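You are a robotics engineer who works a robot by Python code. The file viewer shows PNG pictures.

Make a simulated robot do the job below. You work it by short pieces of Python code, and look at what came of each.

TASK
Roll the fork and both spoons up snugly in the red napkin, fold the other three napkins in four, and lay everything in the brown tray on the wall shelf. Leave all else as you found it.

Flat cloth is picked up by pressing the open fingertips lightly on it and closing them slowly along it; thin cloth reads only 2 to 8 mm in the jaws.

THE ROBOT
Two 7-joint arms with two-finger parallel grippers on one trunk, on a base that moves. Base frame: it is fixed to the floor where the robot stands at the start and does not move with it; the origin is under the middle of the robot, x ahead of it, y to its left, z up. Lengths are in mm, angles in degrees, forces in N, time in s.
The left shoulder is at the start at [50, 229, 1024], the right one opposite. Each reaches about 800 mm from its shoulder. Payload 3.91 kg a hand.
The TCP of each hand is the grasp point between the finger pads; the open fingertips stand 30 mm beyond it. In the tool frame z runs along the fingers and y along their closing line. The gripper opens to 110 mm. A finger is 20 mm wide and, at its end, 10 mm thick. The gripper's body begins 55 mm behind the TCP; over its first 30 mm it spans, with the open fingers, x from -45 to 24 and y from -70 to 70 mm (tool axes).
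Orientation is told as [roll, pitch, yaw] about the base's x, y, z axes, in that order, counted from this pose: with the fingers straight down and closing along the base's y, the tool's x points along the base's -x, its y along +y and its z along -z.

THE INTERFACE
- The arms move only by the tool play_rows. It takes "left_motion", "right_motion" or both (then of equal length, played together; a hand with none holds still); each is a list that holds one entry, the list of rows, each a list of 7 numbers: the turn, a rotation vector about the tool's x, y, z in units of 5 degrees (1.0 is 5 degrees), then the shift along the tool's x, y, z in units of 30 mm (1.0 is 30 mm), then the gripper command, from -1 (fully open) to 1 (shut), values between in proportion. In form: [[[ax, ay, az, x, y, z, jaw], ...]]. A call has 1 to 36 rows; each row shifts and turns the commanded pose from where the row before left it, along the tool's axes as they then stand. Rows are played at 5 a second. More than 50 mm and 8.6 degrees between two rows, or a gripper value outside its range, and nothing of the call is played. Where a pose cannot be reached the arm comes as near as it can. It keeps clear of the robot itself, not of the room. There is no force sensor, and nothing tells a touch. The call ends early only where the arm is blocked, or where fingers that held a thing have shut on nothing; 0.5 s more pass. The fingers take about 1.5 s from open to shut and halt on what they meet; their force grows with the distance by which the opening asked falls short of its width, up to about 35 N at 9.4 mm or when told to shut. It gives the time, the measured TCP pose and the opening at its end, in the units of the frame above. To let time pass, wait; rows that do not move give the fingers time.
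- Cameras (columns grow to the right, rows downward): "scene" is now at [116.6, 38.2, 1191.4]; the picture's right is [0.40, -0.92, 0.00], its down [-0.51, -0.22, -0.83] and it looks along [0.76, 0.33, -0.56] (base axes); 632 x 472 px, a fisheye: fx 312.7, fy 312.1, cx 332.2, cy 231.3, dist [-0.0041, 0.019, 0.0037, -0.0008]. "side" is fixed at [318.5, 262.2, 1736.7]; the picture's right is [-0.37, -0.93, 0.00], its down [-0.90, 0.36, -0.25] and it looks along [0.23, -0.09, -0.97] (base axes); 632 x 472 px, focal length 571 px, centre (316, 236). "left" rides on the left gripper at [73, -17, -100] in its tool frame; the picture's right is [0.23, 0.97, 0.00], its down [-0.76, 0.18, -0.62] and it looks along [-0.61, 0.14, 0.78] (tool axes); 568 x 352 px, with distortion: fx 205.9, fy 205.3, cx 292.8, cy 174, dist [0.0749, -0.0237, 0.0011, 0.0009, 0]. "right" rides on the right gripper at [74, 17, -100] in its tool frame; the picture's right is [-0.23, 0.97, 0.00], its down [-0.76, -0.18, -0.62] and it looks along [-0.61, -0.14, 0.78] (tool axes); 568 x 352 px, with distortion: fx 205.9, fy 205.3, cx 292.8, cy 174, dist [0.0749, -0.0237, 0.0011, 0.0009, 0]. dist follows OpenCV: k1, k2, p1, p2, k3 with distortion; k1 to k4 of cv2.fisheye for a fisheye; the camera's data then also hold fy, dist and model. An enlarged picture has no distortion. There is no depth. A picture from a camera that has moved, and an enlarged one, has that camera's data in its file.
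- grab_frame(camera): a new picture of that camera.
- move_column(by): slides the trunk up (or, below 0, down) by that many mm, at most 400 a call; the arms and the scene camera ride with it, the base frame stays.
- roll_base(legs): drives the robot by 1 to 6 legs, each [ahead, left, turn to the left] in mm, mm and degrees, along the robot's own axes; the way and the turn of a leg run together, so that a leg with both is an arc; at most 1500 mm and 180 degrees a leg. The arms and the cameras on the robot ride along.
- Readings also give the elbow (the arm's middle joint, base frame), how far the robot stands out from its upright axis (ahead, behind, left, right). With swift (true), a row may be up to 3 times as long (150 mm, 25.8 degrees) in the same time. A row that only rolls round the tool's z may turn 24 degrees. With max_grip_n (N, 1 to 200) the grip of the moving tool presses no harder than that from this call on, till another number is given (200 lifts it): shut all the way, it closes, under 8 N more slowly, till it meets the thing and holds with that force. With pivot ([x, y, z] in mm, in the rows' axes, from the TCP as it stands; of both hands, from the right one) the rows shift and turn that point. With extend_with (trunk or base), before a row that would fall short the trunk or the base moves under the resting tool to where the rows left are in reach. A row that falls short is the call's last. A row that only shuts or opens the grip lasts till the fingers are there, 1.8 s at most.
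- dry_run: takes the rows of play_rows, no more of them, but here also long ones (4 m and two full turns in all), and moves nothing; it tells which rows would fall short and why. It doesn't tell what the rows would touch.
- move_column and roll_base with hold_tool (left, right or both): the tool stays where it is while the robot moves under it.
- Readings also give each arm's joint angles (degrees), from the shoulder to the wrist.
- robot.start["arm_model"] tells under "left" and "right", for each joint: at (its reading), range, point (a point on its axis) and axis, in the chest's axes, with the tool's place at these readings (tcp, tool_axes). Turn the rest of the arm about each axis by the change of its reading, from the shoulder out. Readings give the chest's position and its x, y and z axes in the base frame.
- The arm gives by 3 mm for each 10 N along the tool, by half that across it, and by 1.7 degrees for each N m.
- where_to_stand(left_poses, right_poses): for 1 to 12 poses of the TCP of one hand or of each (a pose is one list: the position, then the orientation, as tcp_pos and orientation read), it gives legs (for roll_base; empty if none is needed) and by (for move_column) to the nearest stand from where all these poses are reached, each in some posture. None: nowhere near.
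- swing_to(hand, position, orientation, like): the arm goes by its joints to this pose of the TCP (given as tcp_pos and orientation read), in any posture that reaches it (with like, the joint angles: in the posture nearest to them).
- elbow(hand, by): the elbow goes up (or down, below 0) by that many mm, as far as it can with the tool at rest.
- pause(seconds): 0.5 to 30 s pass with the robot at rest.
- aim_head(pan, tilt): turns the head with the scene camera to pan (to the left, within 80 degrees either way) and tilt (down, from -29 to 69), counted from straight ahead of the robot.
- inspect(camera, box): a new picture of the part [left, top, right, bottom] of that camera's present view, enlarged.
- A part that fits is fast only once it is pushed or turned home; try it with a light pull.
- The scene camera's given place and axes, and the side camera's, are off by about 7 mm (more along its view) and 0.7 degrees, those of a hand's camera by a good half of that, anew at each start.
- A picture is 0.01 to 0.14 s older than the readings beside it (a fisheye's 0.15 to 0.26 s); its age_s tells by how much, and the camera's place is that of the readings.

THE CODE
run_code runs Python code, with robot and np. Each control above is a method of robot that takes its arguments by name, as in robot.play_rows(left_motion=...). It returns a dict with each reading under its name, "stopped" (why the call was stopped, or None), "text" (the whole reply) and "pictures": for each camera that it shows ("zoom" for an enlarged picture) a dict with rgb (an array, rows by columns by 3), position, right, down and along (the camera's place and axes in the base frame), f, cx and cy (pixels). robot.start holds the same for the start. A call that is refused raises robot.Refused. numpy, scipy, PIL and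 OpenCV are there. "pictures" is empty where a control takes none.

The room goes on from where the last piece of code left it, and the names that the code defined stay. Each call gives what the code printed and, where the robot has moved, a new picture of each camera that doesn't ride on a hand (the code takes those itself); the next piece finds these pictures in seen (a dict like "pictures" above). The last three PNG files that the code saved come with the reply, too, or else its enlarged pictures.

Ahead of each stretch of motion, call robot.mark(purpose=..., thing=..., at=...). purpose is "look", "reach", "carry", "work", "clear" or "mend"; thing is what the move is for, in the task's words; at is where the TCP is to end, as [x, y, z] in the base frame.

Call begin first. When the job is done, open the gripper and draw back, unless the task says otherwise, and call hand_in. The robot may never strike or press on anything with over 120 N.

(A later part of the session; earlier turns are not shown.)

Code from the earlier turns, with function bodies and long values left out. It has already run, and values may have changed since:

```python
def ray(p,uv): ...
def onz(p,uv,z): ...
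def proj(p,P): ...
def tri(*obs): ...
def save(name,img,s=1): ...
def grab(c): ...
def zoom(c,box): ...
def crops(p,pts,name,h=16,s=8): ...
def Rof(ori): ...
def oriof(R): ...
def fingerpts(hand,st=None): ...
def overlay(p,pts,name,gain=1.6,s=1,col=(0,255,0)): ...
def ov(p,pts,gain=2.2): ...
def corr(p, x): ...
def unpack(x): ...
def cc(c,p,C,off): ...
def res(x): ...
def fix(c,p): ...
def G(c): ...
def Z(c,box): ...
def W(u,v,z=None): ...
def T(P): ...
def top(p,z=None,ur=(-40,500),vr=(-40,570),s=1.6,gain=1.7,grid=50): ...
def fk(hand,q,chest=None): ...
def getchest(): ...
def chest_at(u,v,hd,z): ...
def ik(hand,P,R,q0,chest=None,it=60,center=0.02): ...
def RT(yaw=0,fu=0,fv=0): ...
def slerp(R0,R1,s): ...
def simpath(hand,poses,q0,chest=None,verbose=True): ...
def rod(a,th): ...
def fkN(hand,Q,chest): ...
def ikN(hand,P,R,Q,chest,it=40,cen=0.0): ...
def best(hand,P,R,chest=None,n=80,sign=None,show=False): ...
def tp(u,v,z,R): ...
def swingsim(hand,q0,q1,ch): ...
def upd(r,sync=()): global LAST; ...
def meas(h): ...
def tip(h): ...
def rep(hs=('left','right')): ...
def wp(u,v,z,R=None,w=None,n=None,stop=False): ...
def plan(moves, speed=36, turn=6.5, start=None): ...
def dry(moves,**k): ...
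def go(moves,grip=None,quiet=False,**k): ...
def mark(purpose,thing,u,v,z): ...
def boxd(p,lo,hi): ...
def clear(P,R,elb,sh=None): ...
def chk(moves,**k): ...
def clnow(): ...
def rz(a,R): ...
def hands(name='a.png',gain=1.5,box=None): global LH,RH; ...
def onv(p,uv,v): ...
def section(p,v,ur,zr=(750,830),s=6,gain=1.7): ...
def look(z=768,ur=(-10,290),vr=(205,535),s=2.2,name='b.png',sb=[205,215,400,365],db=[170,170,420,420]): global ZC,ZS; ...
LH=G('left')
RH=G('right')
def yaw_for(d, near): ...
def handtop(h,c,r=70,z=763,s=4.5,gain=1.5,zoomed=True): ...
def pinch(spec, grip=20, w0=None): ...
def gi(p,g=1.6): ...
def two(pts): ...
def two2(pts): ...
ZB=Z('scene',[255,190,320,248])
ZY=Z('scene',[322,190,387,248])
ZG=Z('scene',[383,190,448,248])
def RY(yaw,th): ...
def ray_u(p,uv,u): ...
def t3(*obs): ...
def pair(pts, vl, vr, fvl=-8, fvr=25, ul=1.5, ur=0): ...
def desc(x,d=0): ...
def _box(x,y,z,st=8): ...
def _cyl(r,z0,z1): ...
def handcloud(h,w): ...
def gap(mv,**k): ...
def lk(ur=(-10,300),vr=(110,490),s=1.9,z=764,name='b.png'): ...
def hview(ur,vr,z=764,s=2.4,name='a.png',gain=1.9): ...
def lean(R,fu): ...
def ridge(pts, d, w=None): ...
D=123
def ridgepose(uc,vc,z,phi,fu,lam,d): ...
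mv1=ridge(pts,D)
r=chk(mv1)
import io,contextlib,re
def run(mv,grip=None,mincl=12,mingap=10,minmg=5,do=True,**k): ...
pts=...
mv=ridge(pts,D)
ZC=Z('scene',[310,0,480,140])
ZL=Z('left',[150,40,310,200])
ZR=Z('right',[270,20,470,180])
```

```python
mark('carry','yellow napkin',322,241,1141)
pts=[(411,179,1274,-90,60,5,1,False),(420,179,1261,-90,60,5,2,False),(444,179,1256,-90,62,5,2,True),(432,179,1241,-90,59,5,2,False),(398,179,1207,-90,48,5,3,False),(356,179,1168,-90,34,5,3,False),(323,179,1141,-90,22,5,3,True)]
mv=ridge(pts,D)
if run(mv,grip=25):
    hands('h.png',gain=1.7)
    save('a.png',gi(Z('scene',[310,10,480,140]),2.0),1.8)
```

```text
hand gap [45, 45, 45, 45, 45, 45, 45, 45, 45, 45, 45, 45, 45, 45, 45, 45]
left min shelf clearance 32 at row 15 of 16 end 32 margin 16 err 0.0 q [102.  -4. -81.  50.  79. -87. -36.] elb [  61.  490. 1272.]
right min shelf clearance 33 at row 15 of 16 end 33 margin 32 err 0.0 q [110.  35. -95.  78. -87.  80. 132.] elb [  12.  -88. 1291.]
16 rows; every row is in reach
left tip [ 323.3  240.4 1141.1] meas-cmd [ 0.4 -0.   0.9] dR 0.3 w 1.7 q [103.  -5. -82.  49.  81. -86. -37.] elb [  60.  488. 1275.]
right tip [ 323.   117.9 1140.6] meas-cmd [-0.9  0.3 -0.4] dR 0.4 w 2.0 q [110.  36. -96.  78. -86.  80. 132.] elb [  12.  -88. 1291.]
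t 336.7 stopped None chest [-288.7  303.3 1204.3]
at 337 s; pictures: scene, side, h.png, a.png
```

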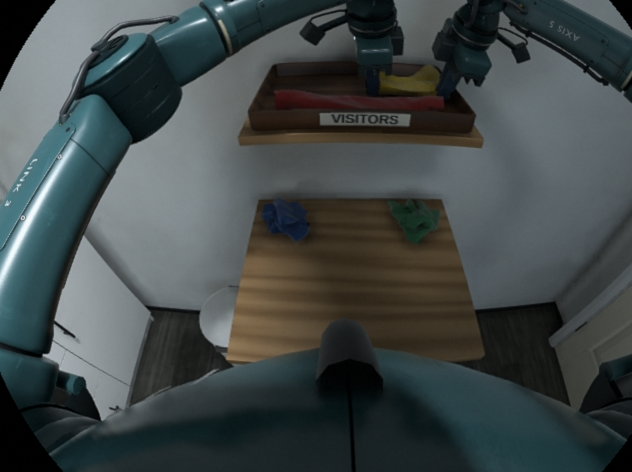

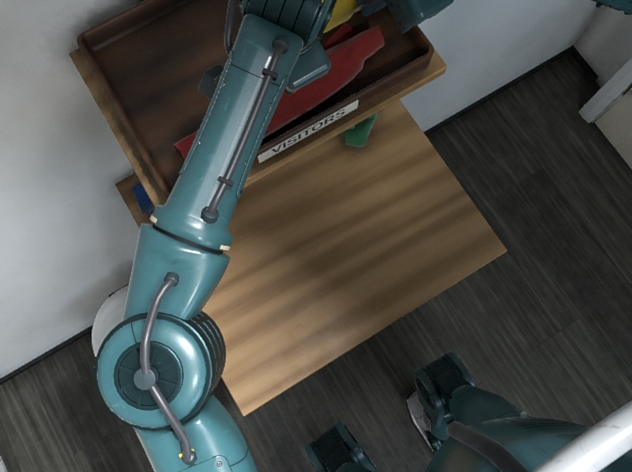

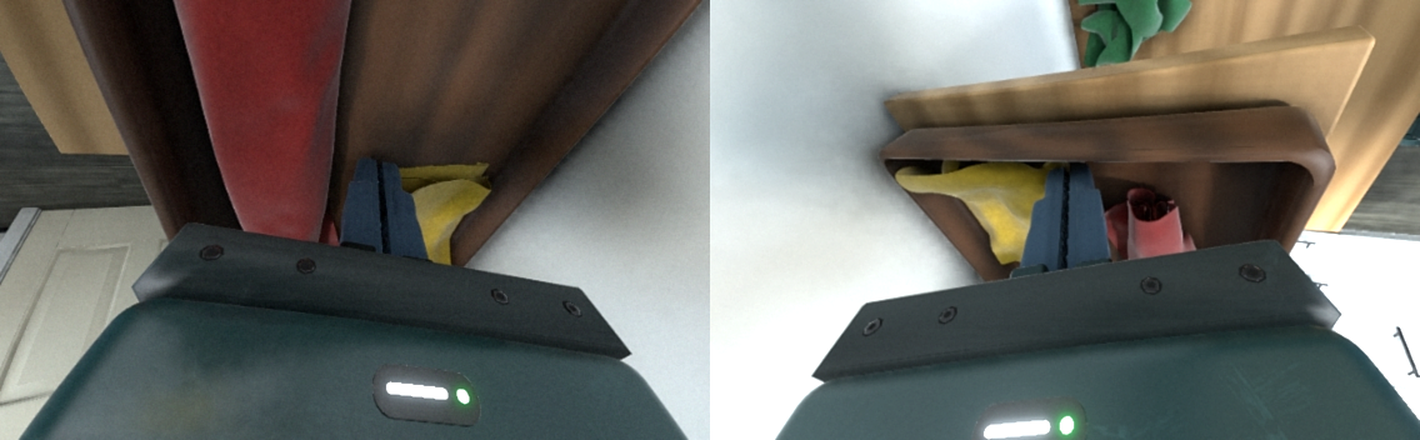

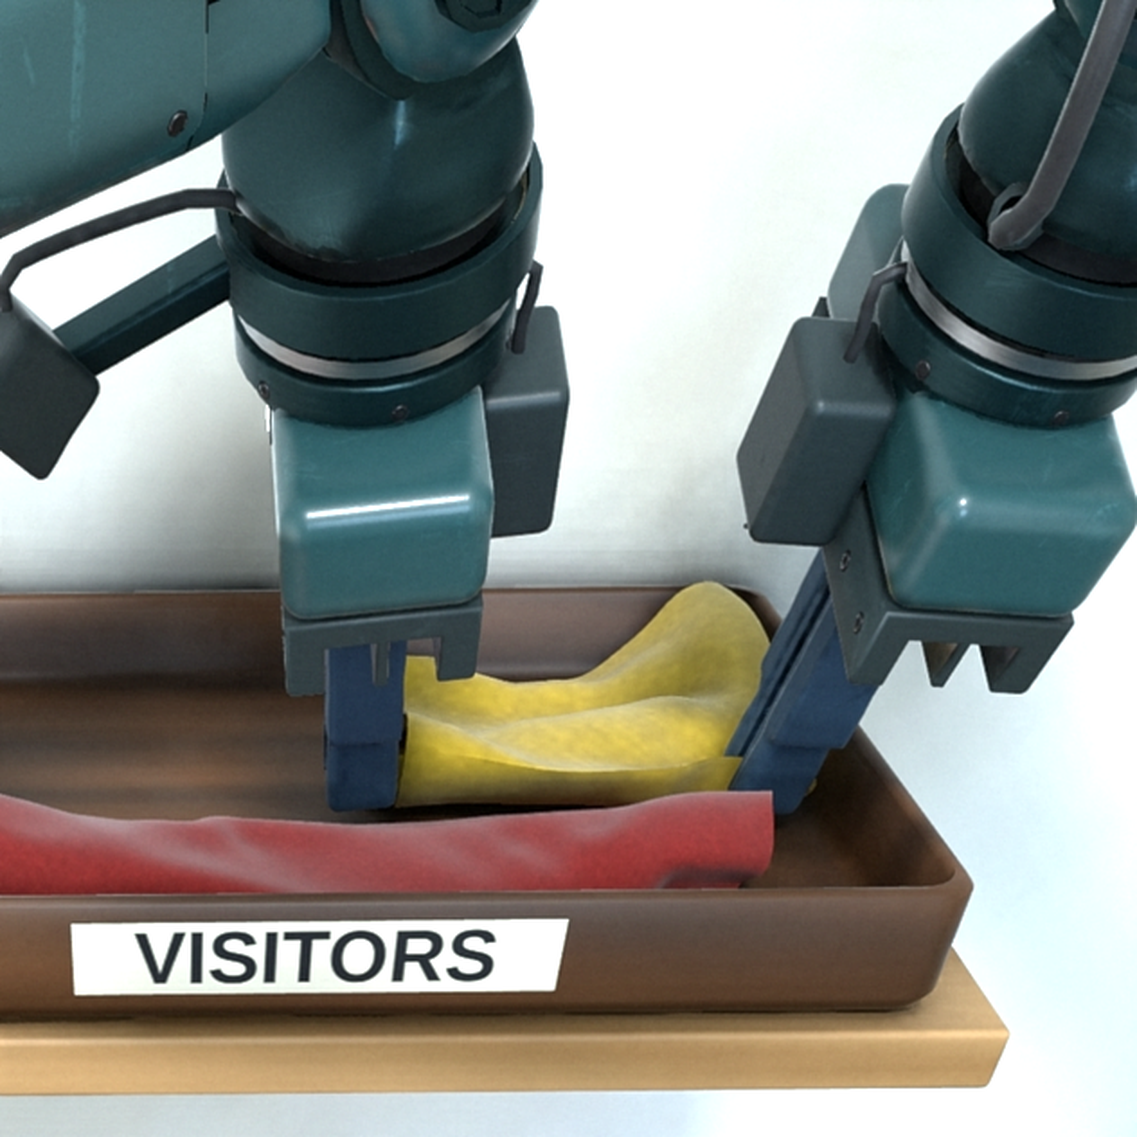

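```python
save('a.png',np.hstack([gi(Z('left',[280,100,420,220]),2.6),gi(Z('right',[130,100,290,230]),2.2)]),1.3)
save('b.png',gi(Z('right',[310,135,400,215]),3.0),2)
```

```text
at 337 s; pictures: a.png, b.png
```

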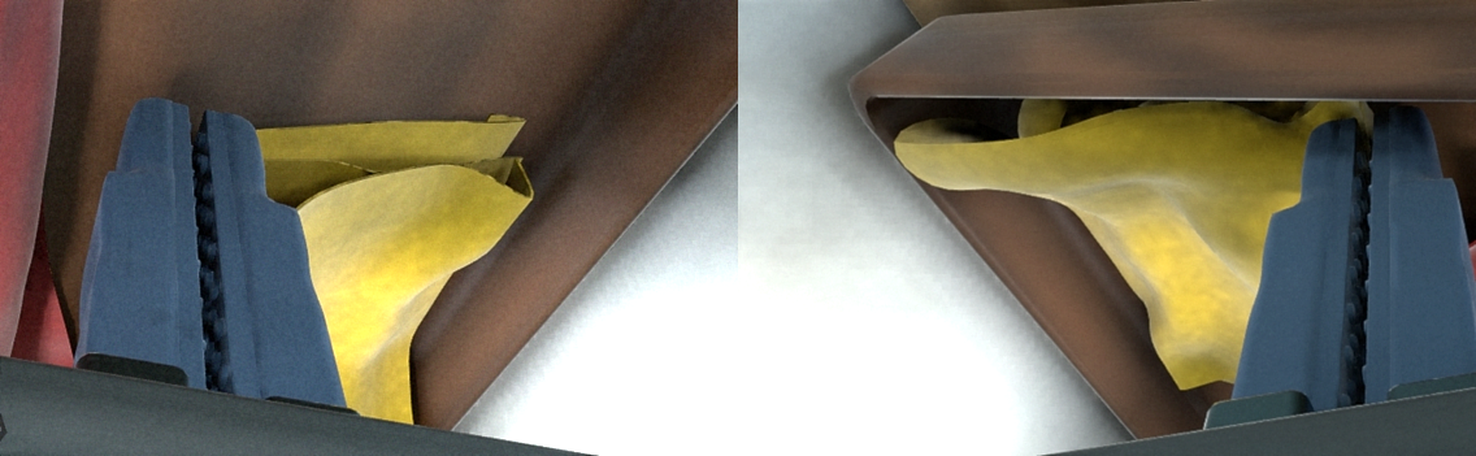

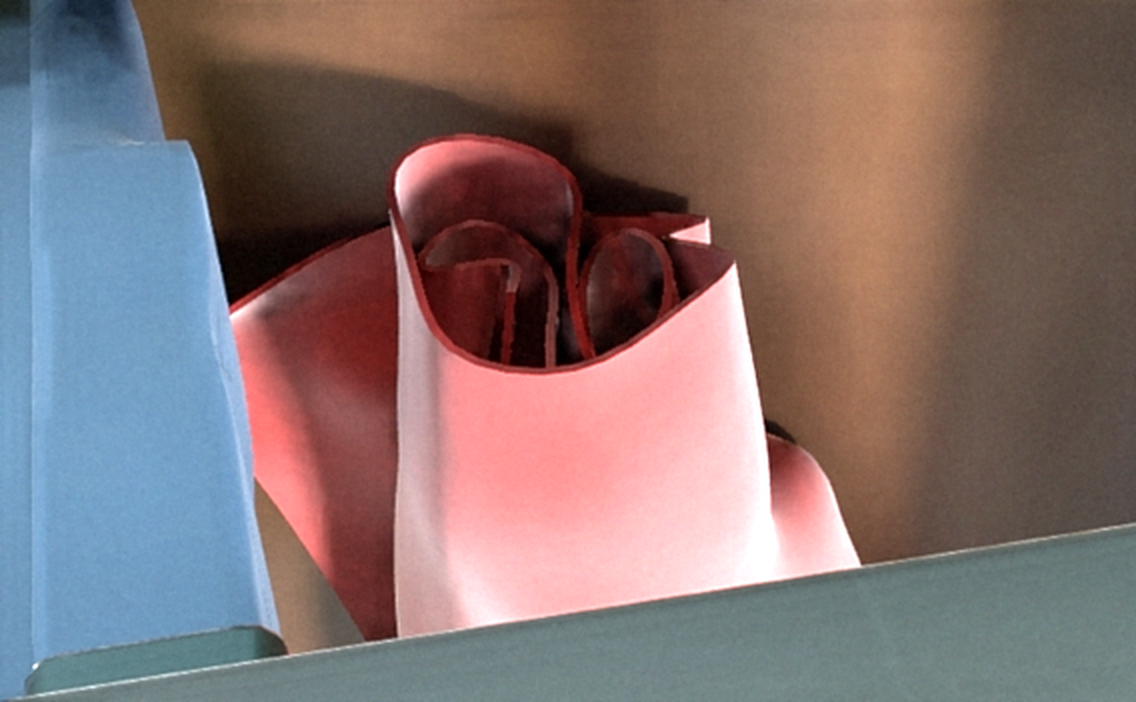

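```python
mark('carry','yellow napkin',312,238,1143)
mv={'left':[wp(314,238.5,1143,lean(RY(-90,-5),18),None,3,True)],'right':[wp(306,116,1139,lean(RY(-270,-5),18),None,3,True)]}
if run(mv,grip=25):
    save('a.png',np.hstack([gi(Z('left',[280,100,420,220]),2.6),gi(Z('right',[130,100,290,230]),2.2)]),1.3)
    save('b.png',gi(Z('scene',[350,40,470,130]),2.0),1.6)
```

```text
hand gap [45, 45, 45]
left min shelf clearance 35 at row 0 of 3 end 41 margin 17 err 0.0 q [103.  -6. -82.  46.  84. -89. -38.] elb [  58.  480. 1277.]
right min shelf clearance 34 at row 0 of 3 end 37 margin 32 err 0.0 q [110.  36. -96.  78. -84.  83. 132.] elb [  10.  -91. 1293.]
3 rows; every row is in reach
left tip [ 314.6  238.  1143.6] meas-cmd [ 0.7 -0.5  0.6] dR 0.1 w 1.7 q [103.  -7. -81.  46.  83. -89. -39.] elb [  58.  479. 1277.]
right tip [ 305.6  115.8 1139.3] meas-cmd [-0.2 -0.3  0.4] dR 0.5 w 2.0 q [110.  36. -95.  78. -84.  83. 132.] elb [  10.  -91. 1293.]
t 337.8 stopped None chest [-288.6  303.3 1204.3]
at 338 s; pictures: scene, side, a.png, b.png
```

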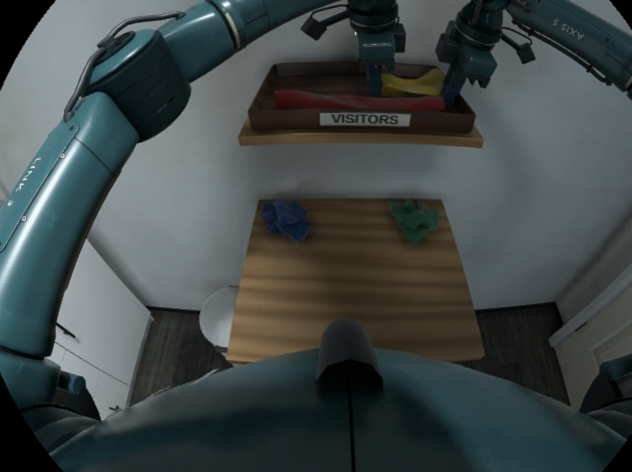

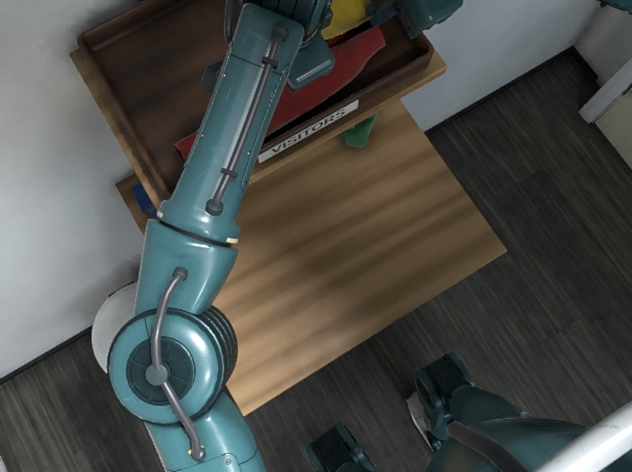

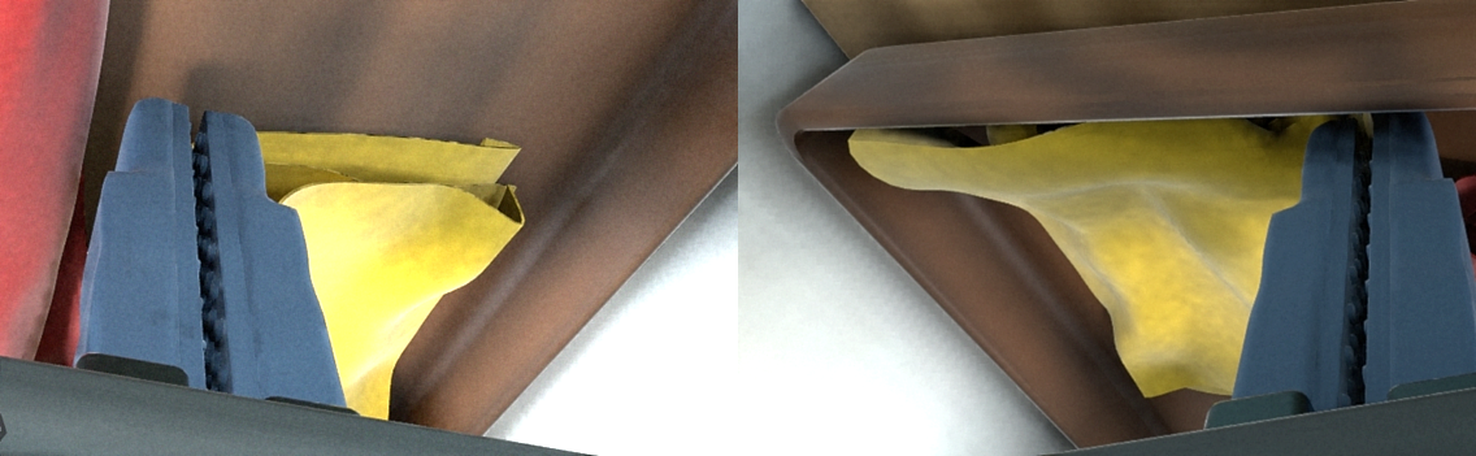

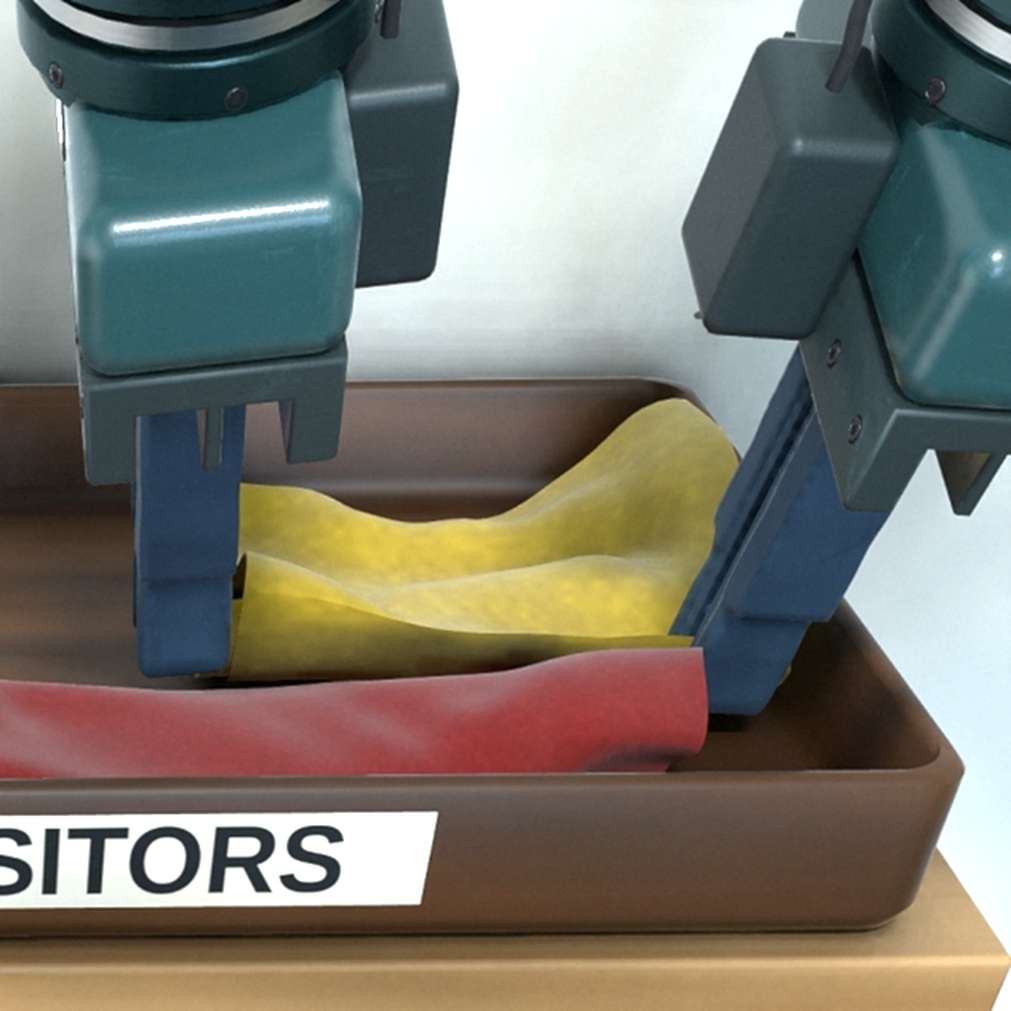

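```python
mark('clear','yellow napkin',318,258,1195)
mv={'left':[wp(316,240,1143,lean(RY(-90,-5),18),16,2),wp(318,252,1160,lean(RY(-90,-5),20),18,2),wp(316,258,1195,lean(RY(-90,-5),24),18,2,True)],
    'right':[wp(309,116,1140,lean(RY(-270,-5),18),16,2),wp(306,114,1162,lean(RY(-270,-5),20),18,2),wp(312,110,1195,lean(RY(-270,-5),24),18,2,True)]}
if run(mv):
    ZL=G('left');ZR=G('right')
    save('a.png',np.hstack([top(ZL,1132,(230,470),(80,320),s=3,gain=2.2,grid=20),top(ZR,1132,(230,470),(70,310),s=3,gain=1.9,grid=20)]))
    save('b.png',gi(Z('scene',[350,40,470,130]),2.0),1.6)
    hands('h.png',gain=1.8)
```

```text
hand gap [45, 46, 52, 60, 67, 70]
left min shelf clearance 41 at row 0 of 6 end 84 margin 17 err 0.0 q [108.  -2. -81.  53.  83. -89. -37.] elb [  54.  505. 1303.]
right min shelf clearance 37 at row 0 of 6 end 84 margin 31 err 0.0 q [115.  37. -94.  78. -85.  84. 131.] elb [  -0.  -93. 1313.]
6 rows; every row is in reach
left tip [ 316.   257.5 1195.6] meas-cmd [ 0.1 -0.5  0.7] dR 0.3 w 18.6 q [107.  -2. -79.  52.  81. -90. -37.] elb [  55.  503. 1300.]
right tip [ 311.7  110.1 1194.6] meas-cmd [-0.1  0.  -0.3] dR 0.4 w 17.4 q [115.  36. -94.  78. -84.  83. 131.] elb [  -1.  -93. 1315.]
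t 339.4 stopped None chest [-288.8  302.9 1205. ]
at 339 s; pictures: scene, side, a.png, b.png, h.png
```

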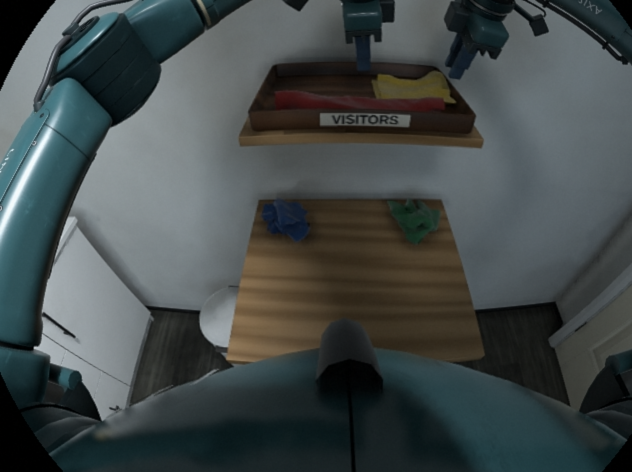

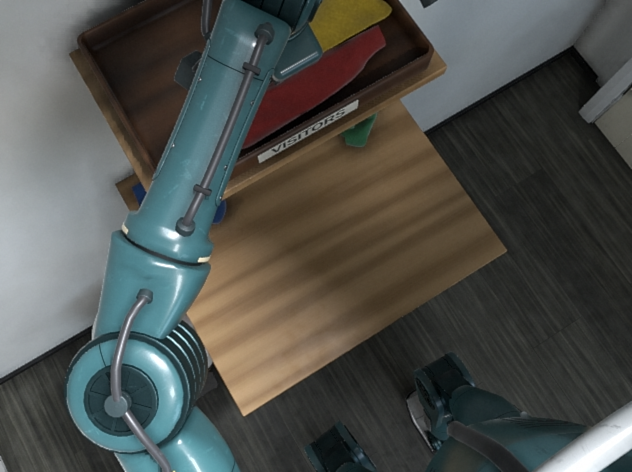

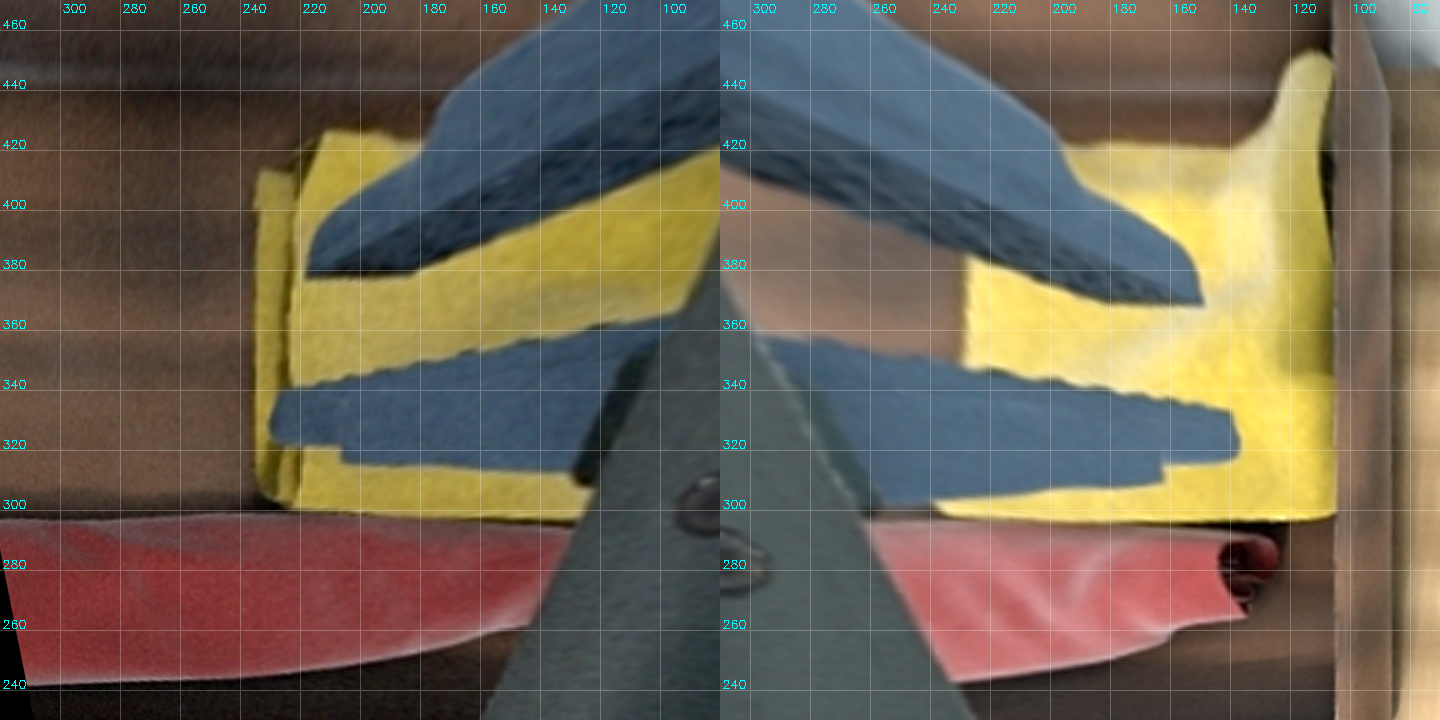

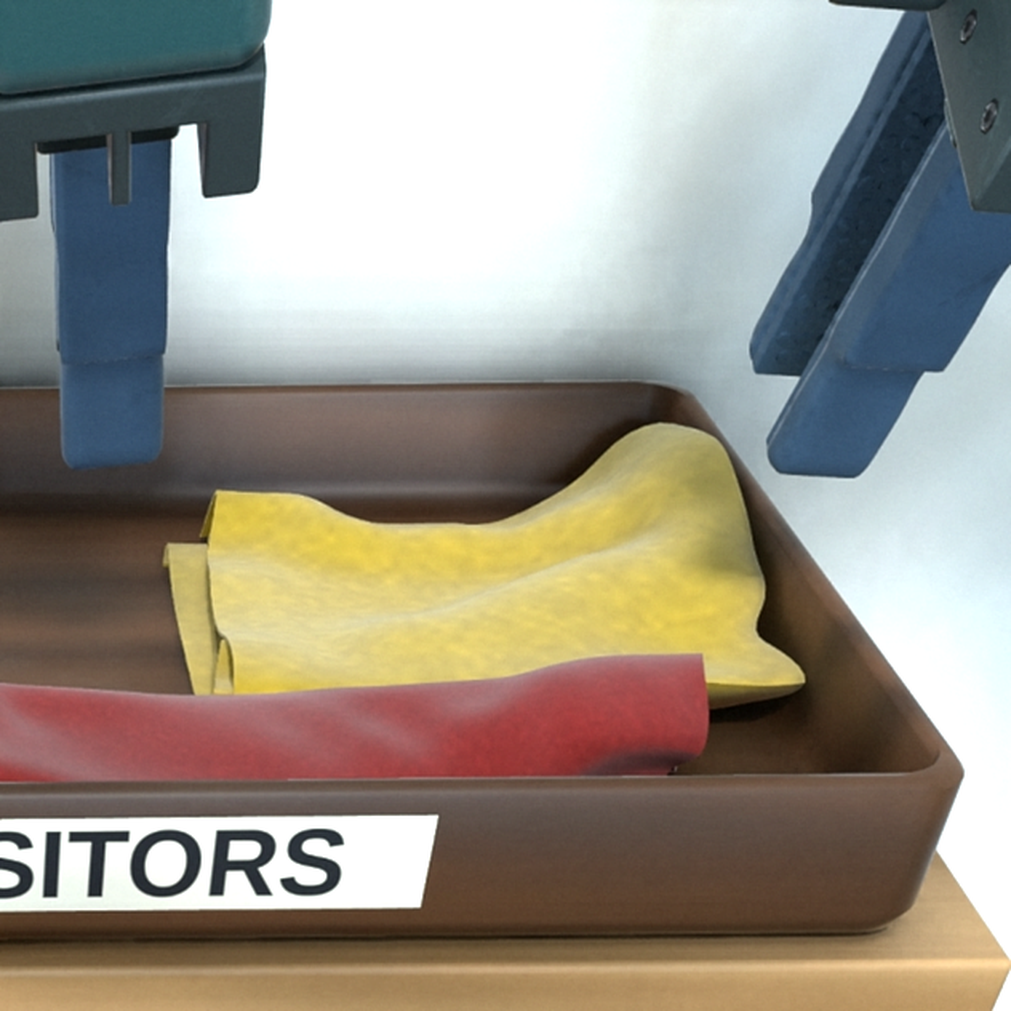

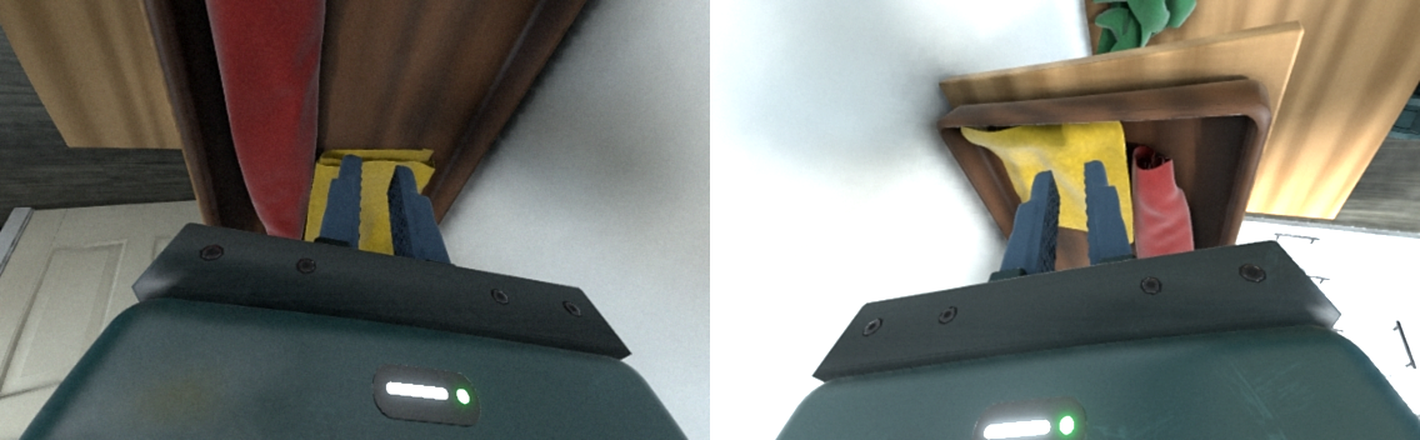

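```python
mark('work','yellow napkin',402,120,1134)
Rp=lean(RY(-270,0),32)
mv={'right':[wp(385,118,1182,Rp,0,3),wp(402,119,1160,Rp,0,2),wp(404,119,1135,Rp,0,3,True),wp(398,119,1165,Rp,0,2),wp(350,115,1200,Rp,0,2,True)]}
if run(mv,grip=20):
    save('b.png',gi(Z('scene',[350,40,470,130]),2.0),1.6)
```

```text
hand gap [65, 58, 54, 53, 52, 50, 49, 49, 50, 52, 55, 56]
right min shelf clearance 11 at row 7 of 12 end 76 margin 34 err 0.0 q [115.  32. -97.  75. -93.  78. 134.] elb [  10.  -74. 1319.]
12 rows; every row is in reach
NOT RUN
at 339 s; pictures: scene, side
```

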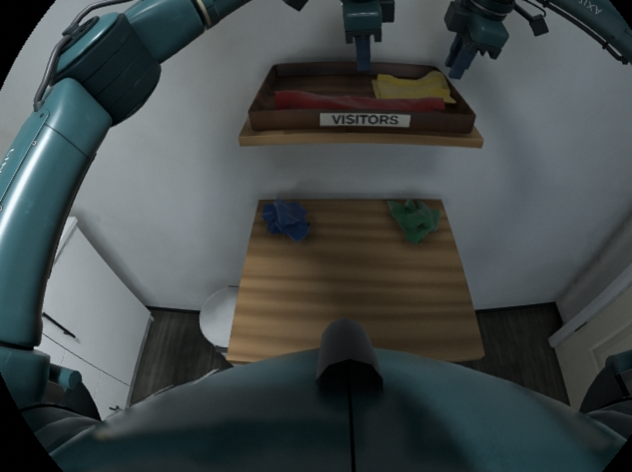

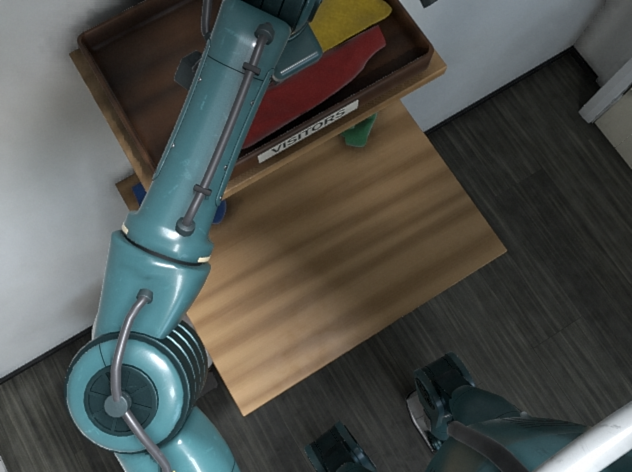

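```python
Rp=lean(RY(-270,0),25)
mv={'right':[wp(385,118,1182,Rp,0,3),wp(402,119,1160,Rp,0,2),wp(403,119,1134,Rp,0,3,True),wp(398,119,1165,Rp,0,2),wp(340,115,1200,Rp,0,2,True)]}
if run(mv,grip=20):
    save('b.png',gi(Z('scene',[350,40,470,130]),2.0),1.6)
```

```text
hand gap [65, 59, 55, 56, 58, 56, 54, 53, 55, 57, 55, 57]
right min shelf clearance 21 at row 7 of 12 end 87 margin 31 err 0.0 q [116.  30. -97.  69. -87.  84. 130.] elb [  15.  -61. 1324.]
12 rows; every row is in reach
right tip [ 340.3  114.8 1200.1] meas-cmd [ 0.4 -0.4  0.1] dR 0.3 w 0.3 q [115.  30. -95.  69. -88.  85. 130.] elb [  16.  -62. 1320.]
t 342.3 stopped None chest [-288.9  303.1 1205. ]
at 342 s; pictures: scene, side, b.png
```

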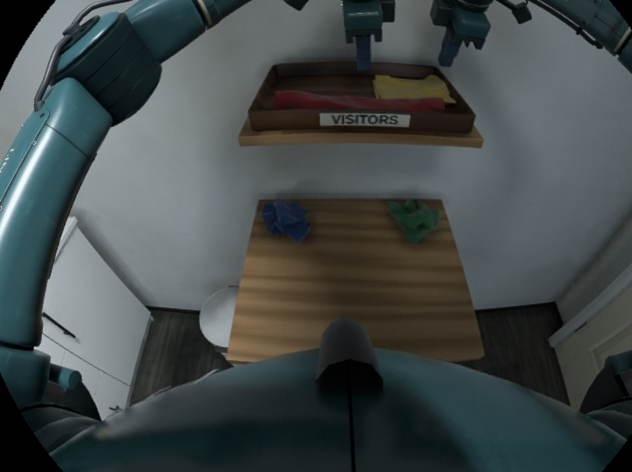

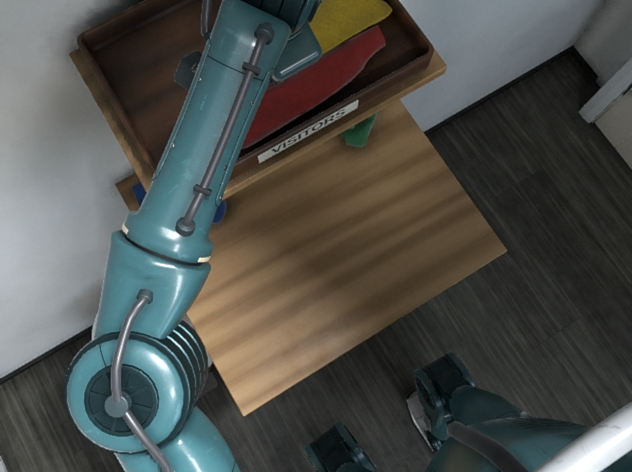

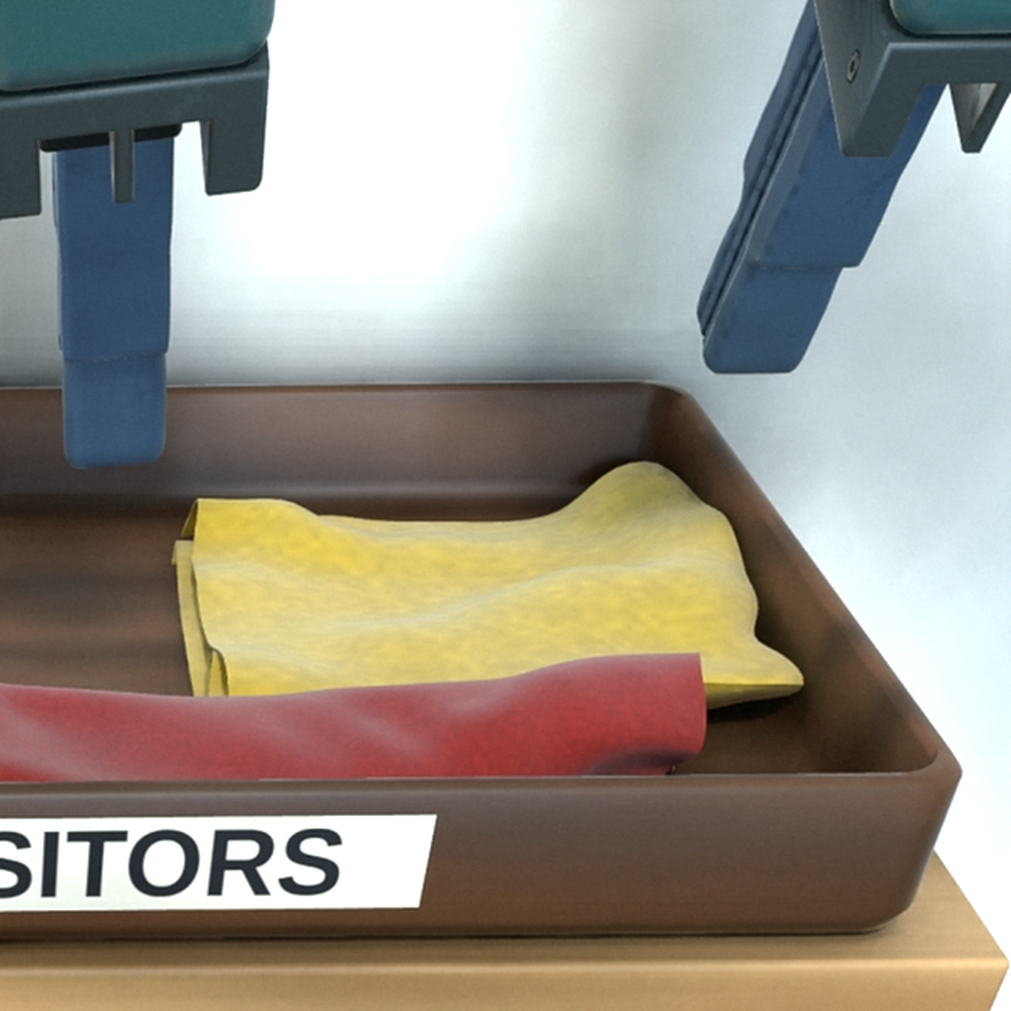

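```python
def camat(h,tipuvz,R):
    p=dict(G(h)); P0,R0=meas(h); P1,R1=tp(*tipuvz,R)
    M=R1@R0.T
    p['position']=P1+M@(np.array(p['position'])-P0)
    for k in ('right','down','along'): p[k]=M@np.array(p[k])
    return p
C270=camat('left',(334.9,330,809.5),RT(-176,34))
def both(pz,a,b): return t3((pz,(a[0]/2,a[1]/2)),(C270,(b[0]/1.25,b[1]/1.25)))
print('Y1 check',both(ZY,(173,706),(375,128)))
print('B1',both(ZB,(963,533),(325,62)))
print('B e2a',both(ZB,(835,668),(283,110)))
print('B e2b',both(ZB,(800,684),(258,145)))
print('B front',both(ZB,(805,982),(268,194)))
print('B loop',both(ZB,(1005,715),(322,125)))
print('B tipL',both(ZB,(322,866),(134,114)))
print('G1',both(ZG,(457,757),(616,241)))
print('G far',both(ZG,(190,350),(608,88)))
print('G fold',both(ZG,(455,955),(582,267)))
ZB=Z('scene',[255,190,320,248]);ZG=Z('scene',[383,190,448,248])
save('a.png',np.hstack([gi(ZB,2.0),gi(ZG,2.0)]),1.15)
```

```text
Y1 check (array([373.3, 333. , 758.9]), array([3.3, 3.3]))
B1 (array([401.8, 376.9, 771.6]), array([1.9, 1.9]))
B e2a (array([362.2, 395.3, 778.8]), array([2.3, 2.3]))
B e2b (array([333.6, 397.5, 805.6]), array([1.2, 1.2]))
B front (array([306. , 396.6, 764.2]), array([3., 3.]))
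B loop (array([363. , 369. , 766.9]), array([0.9, 0.9]))
B tipL (array([335.6, 483. , 759.8]), array([0.2, 0.2]))
G1 (array([334.8, 132.2, 788.4]), array([1.1, 1.1]))
G far (array([450.8, 159.8, 770.1]), array([0.7, 0.7]))
G fold (array([308.2, 133.4, 770.9]), array([1.5, 1.5]))
at 342 s; pictures: a.png
```

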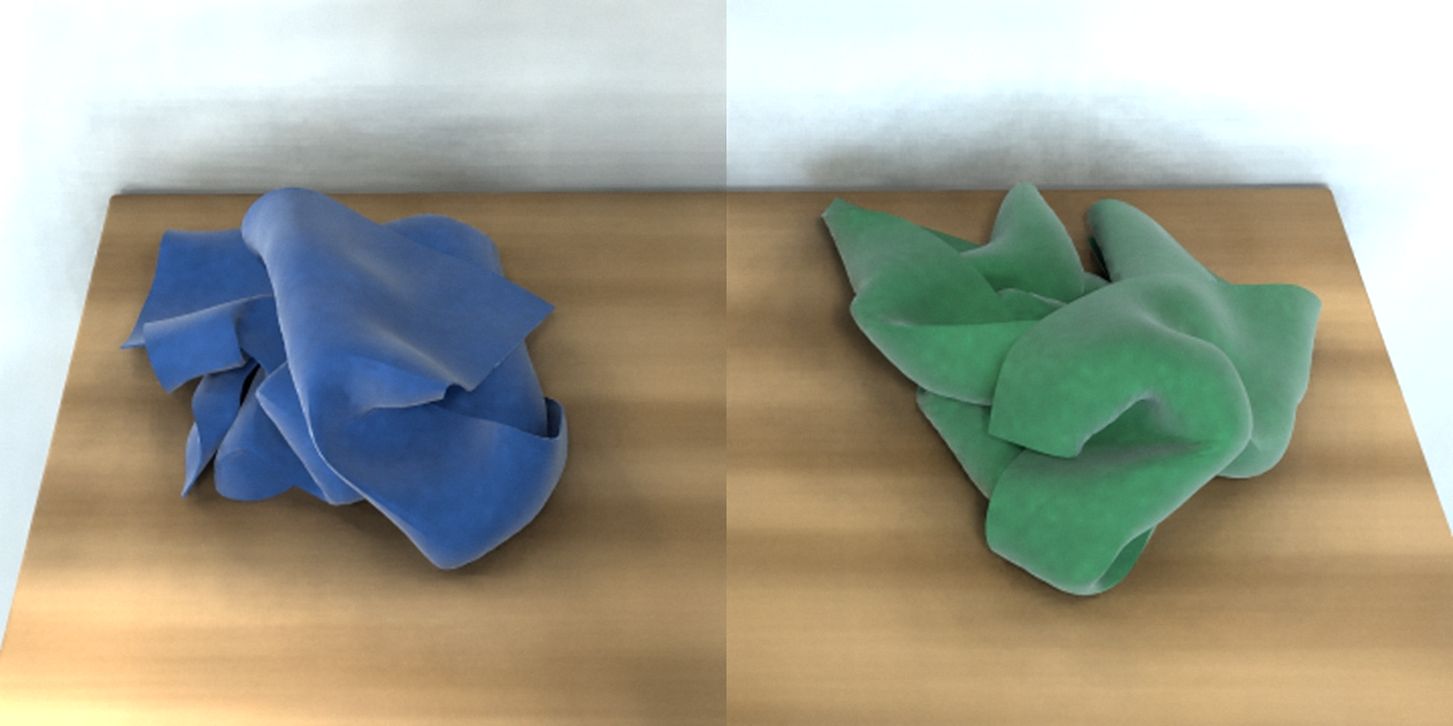

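```python
mark('reach','blue napkin',300,484,800)
L=[wp(230,290,1205,RT(-98,22),20,3),wp(125,350,1180,RT(-112,20),22,3),wp(105,425,1020,RT(-140,26),22,5),wp(170,470,885,RT(-168,38),22,5),wp(250,483,825,RY(-180,40),22,3),wp(300,484,800,RY(-180,40),22,3,True)]
Rr=[wp(235,115,1205,RT(-248,20),10,3),wp(120,115,1180,RT(-226,16),20,3),wp(95,120,1040,RT(-188,14),23,5),wp(105,130,925,RT(-150,10),23,5),wp(118,140,875,RT(-128,7),23,3),wp(125,150,850,RT(-106,5),23,3,True)]
mv={'left':L,'right':Rr}
if run(mv,turn=8,speed=42):
    hands('h.png',gain=1.8)
    save('a.png',gi(Z('left',[200,20,400,170]),2.6),2)
```

```text
hand gap [61, 66, 72, 90, 107, 119, 127, 135, 144, 153, 163, 171, 178, 182, 187, 193, 201, 207, 199, 193, 190, 185, 183]
left min shelf clearance 69 at row 14 of 23 end 97 margin 8 err 0.0 q [  78.   33. -117.   88.   28.  -46.  -86.] elb [  20.  689. 1139.]
right min shelf clearance 41 at row 13 of 23 end 61 margin 13 err 0.0 q [  90.   39. -116.  111. -106.   65.    3.] elb [  14. -107. 1194.]
23 rows; every row is in reach
left tip [299.5 484.7 802. ] meas-cmd [-0.5  0.7  2. ] dR 0.1 w 21.8 q [  79.   33. -119.   89.   29.  -46.  -85.] elb [  22.  688. 1146.]
right tip [123.8 150.2 849.8] meas-cmd [-1.1  0.2 -0.2] dR 0.4 w 22.6 q [  90.   39. -116.  111. -105.   64.    2.] elb [  14. -107. 1196.]
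t 347.4 stopped None chest [-289.   303.1 1205.2]
at 347 s; pictures: scene, side, h.png, a.png
```

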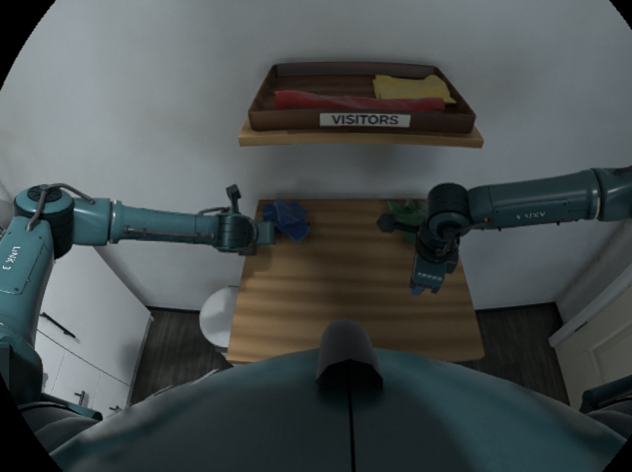

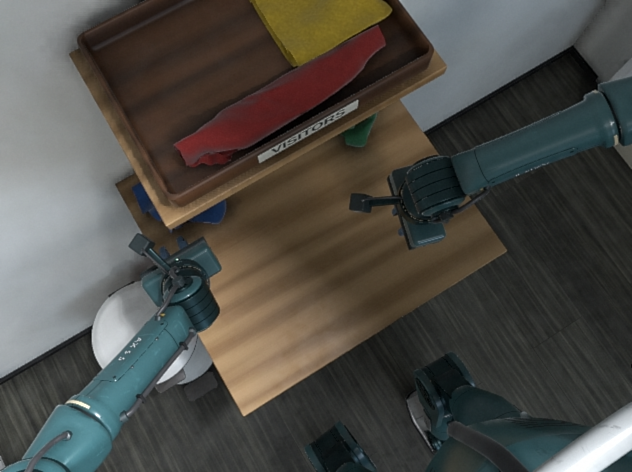

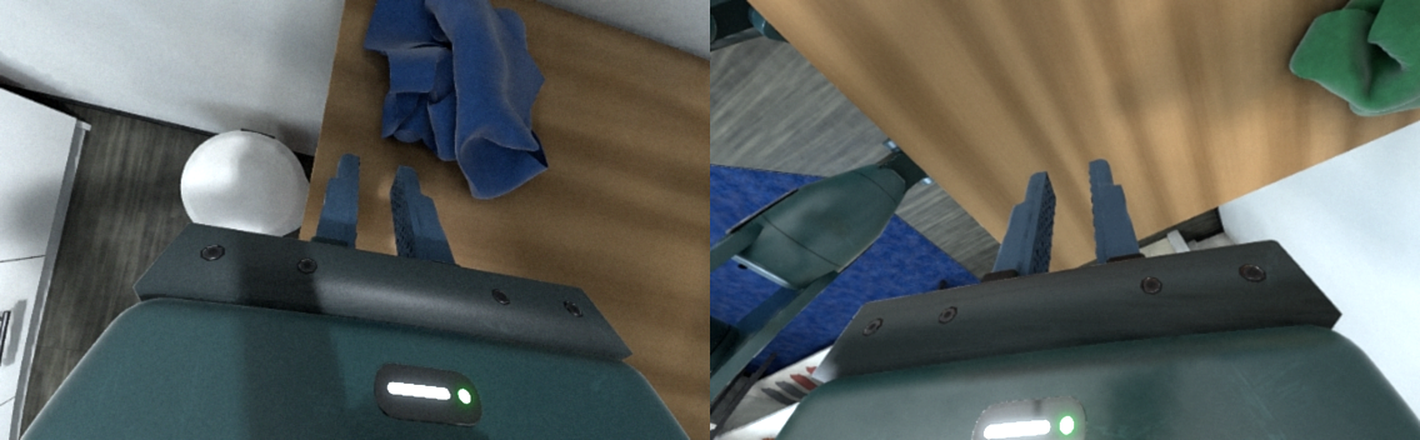

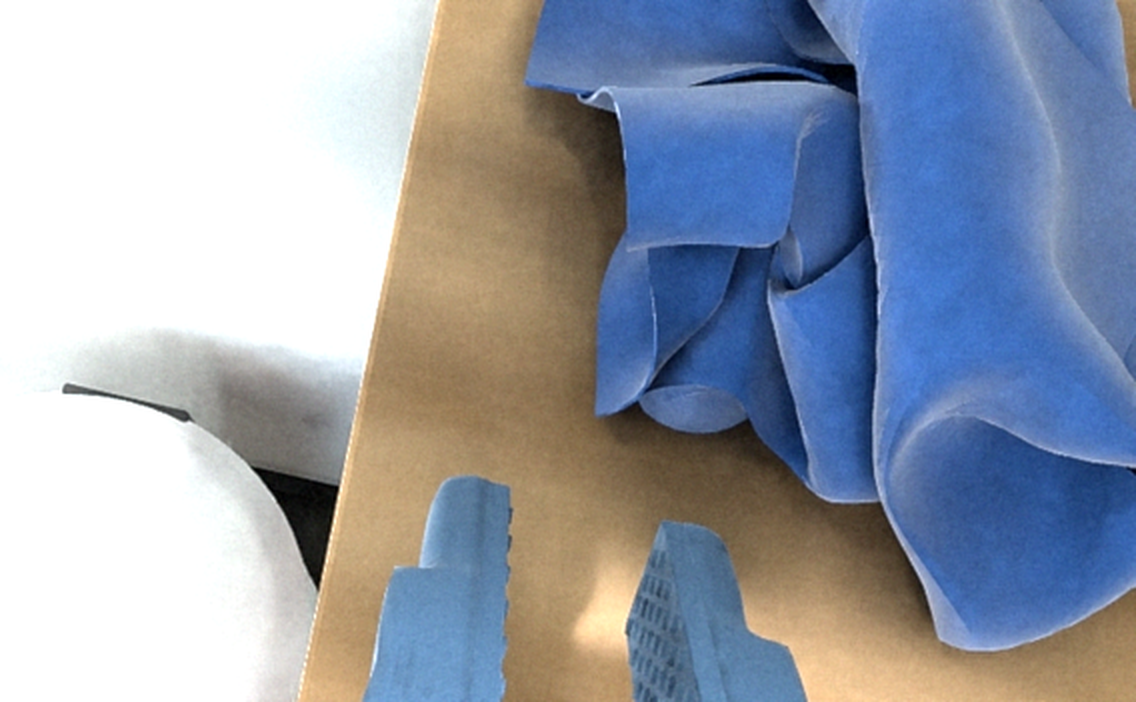

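```python
ZL=Z('left',[285,35,365,125])
save('a.png',gi(ZL,2.8),2.2)
ZB2=Z('scene',[255,200,295,236])
save('b.png',np.hstack([gi(ZB,2.4)[150:500,60:410]]),3)
ZL0=Z('left',[200,20,400,170])
def b2(a,b): return t3((ZB,(a[0]/2,a[1]/2)),(ZL0,(b[0]/2,b[1]/2)))
print('tip',b2((322,866),(597,416)))
print('BM',b2((303,686),(627,250)))
print('BM top',b2((258,573),(610,88)))
print('BM right',b2((430,640),(778,243)))
print('LB1',b2((218,617),(526,82)))
```

```text
tip (array([332. , 479.8, 766.3]), array([2.4, 2.4]))
BM (array([352.7, 482.6, 788.1]), array([2.3, 2.3]))
BM top (array([371.7, 491.3, 796.7]), array([3.1, 3.1]))
BM right (array([353.6, 460.3, 798.7]), array([2.7, 2.7]))
LB1 (array([386. , 504.6, 771.4]), array([3.4, 3.4]))
at 347 s; pictures: a.png, b.png
```

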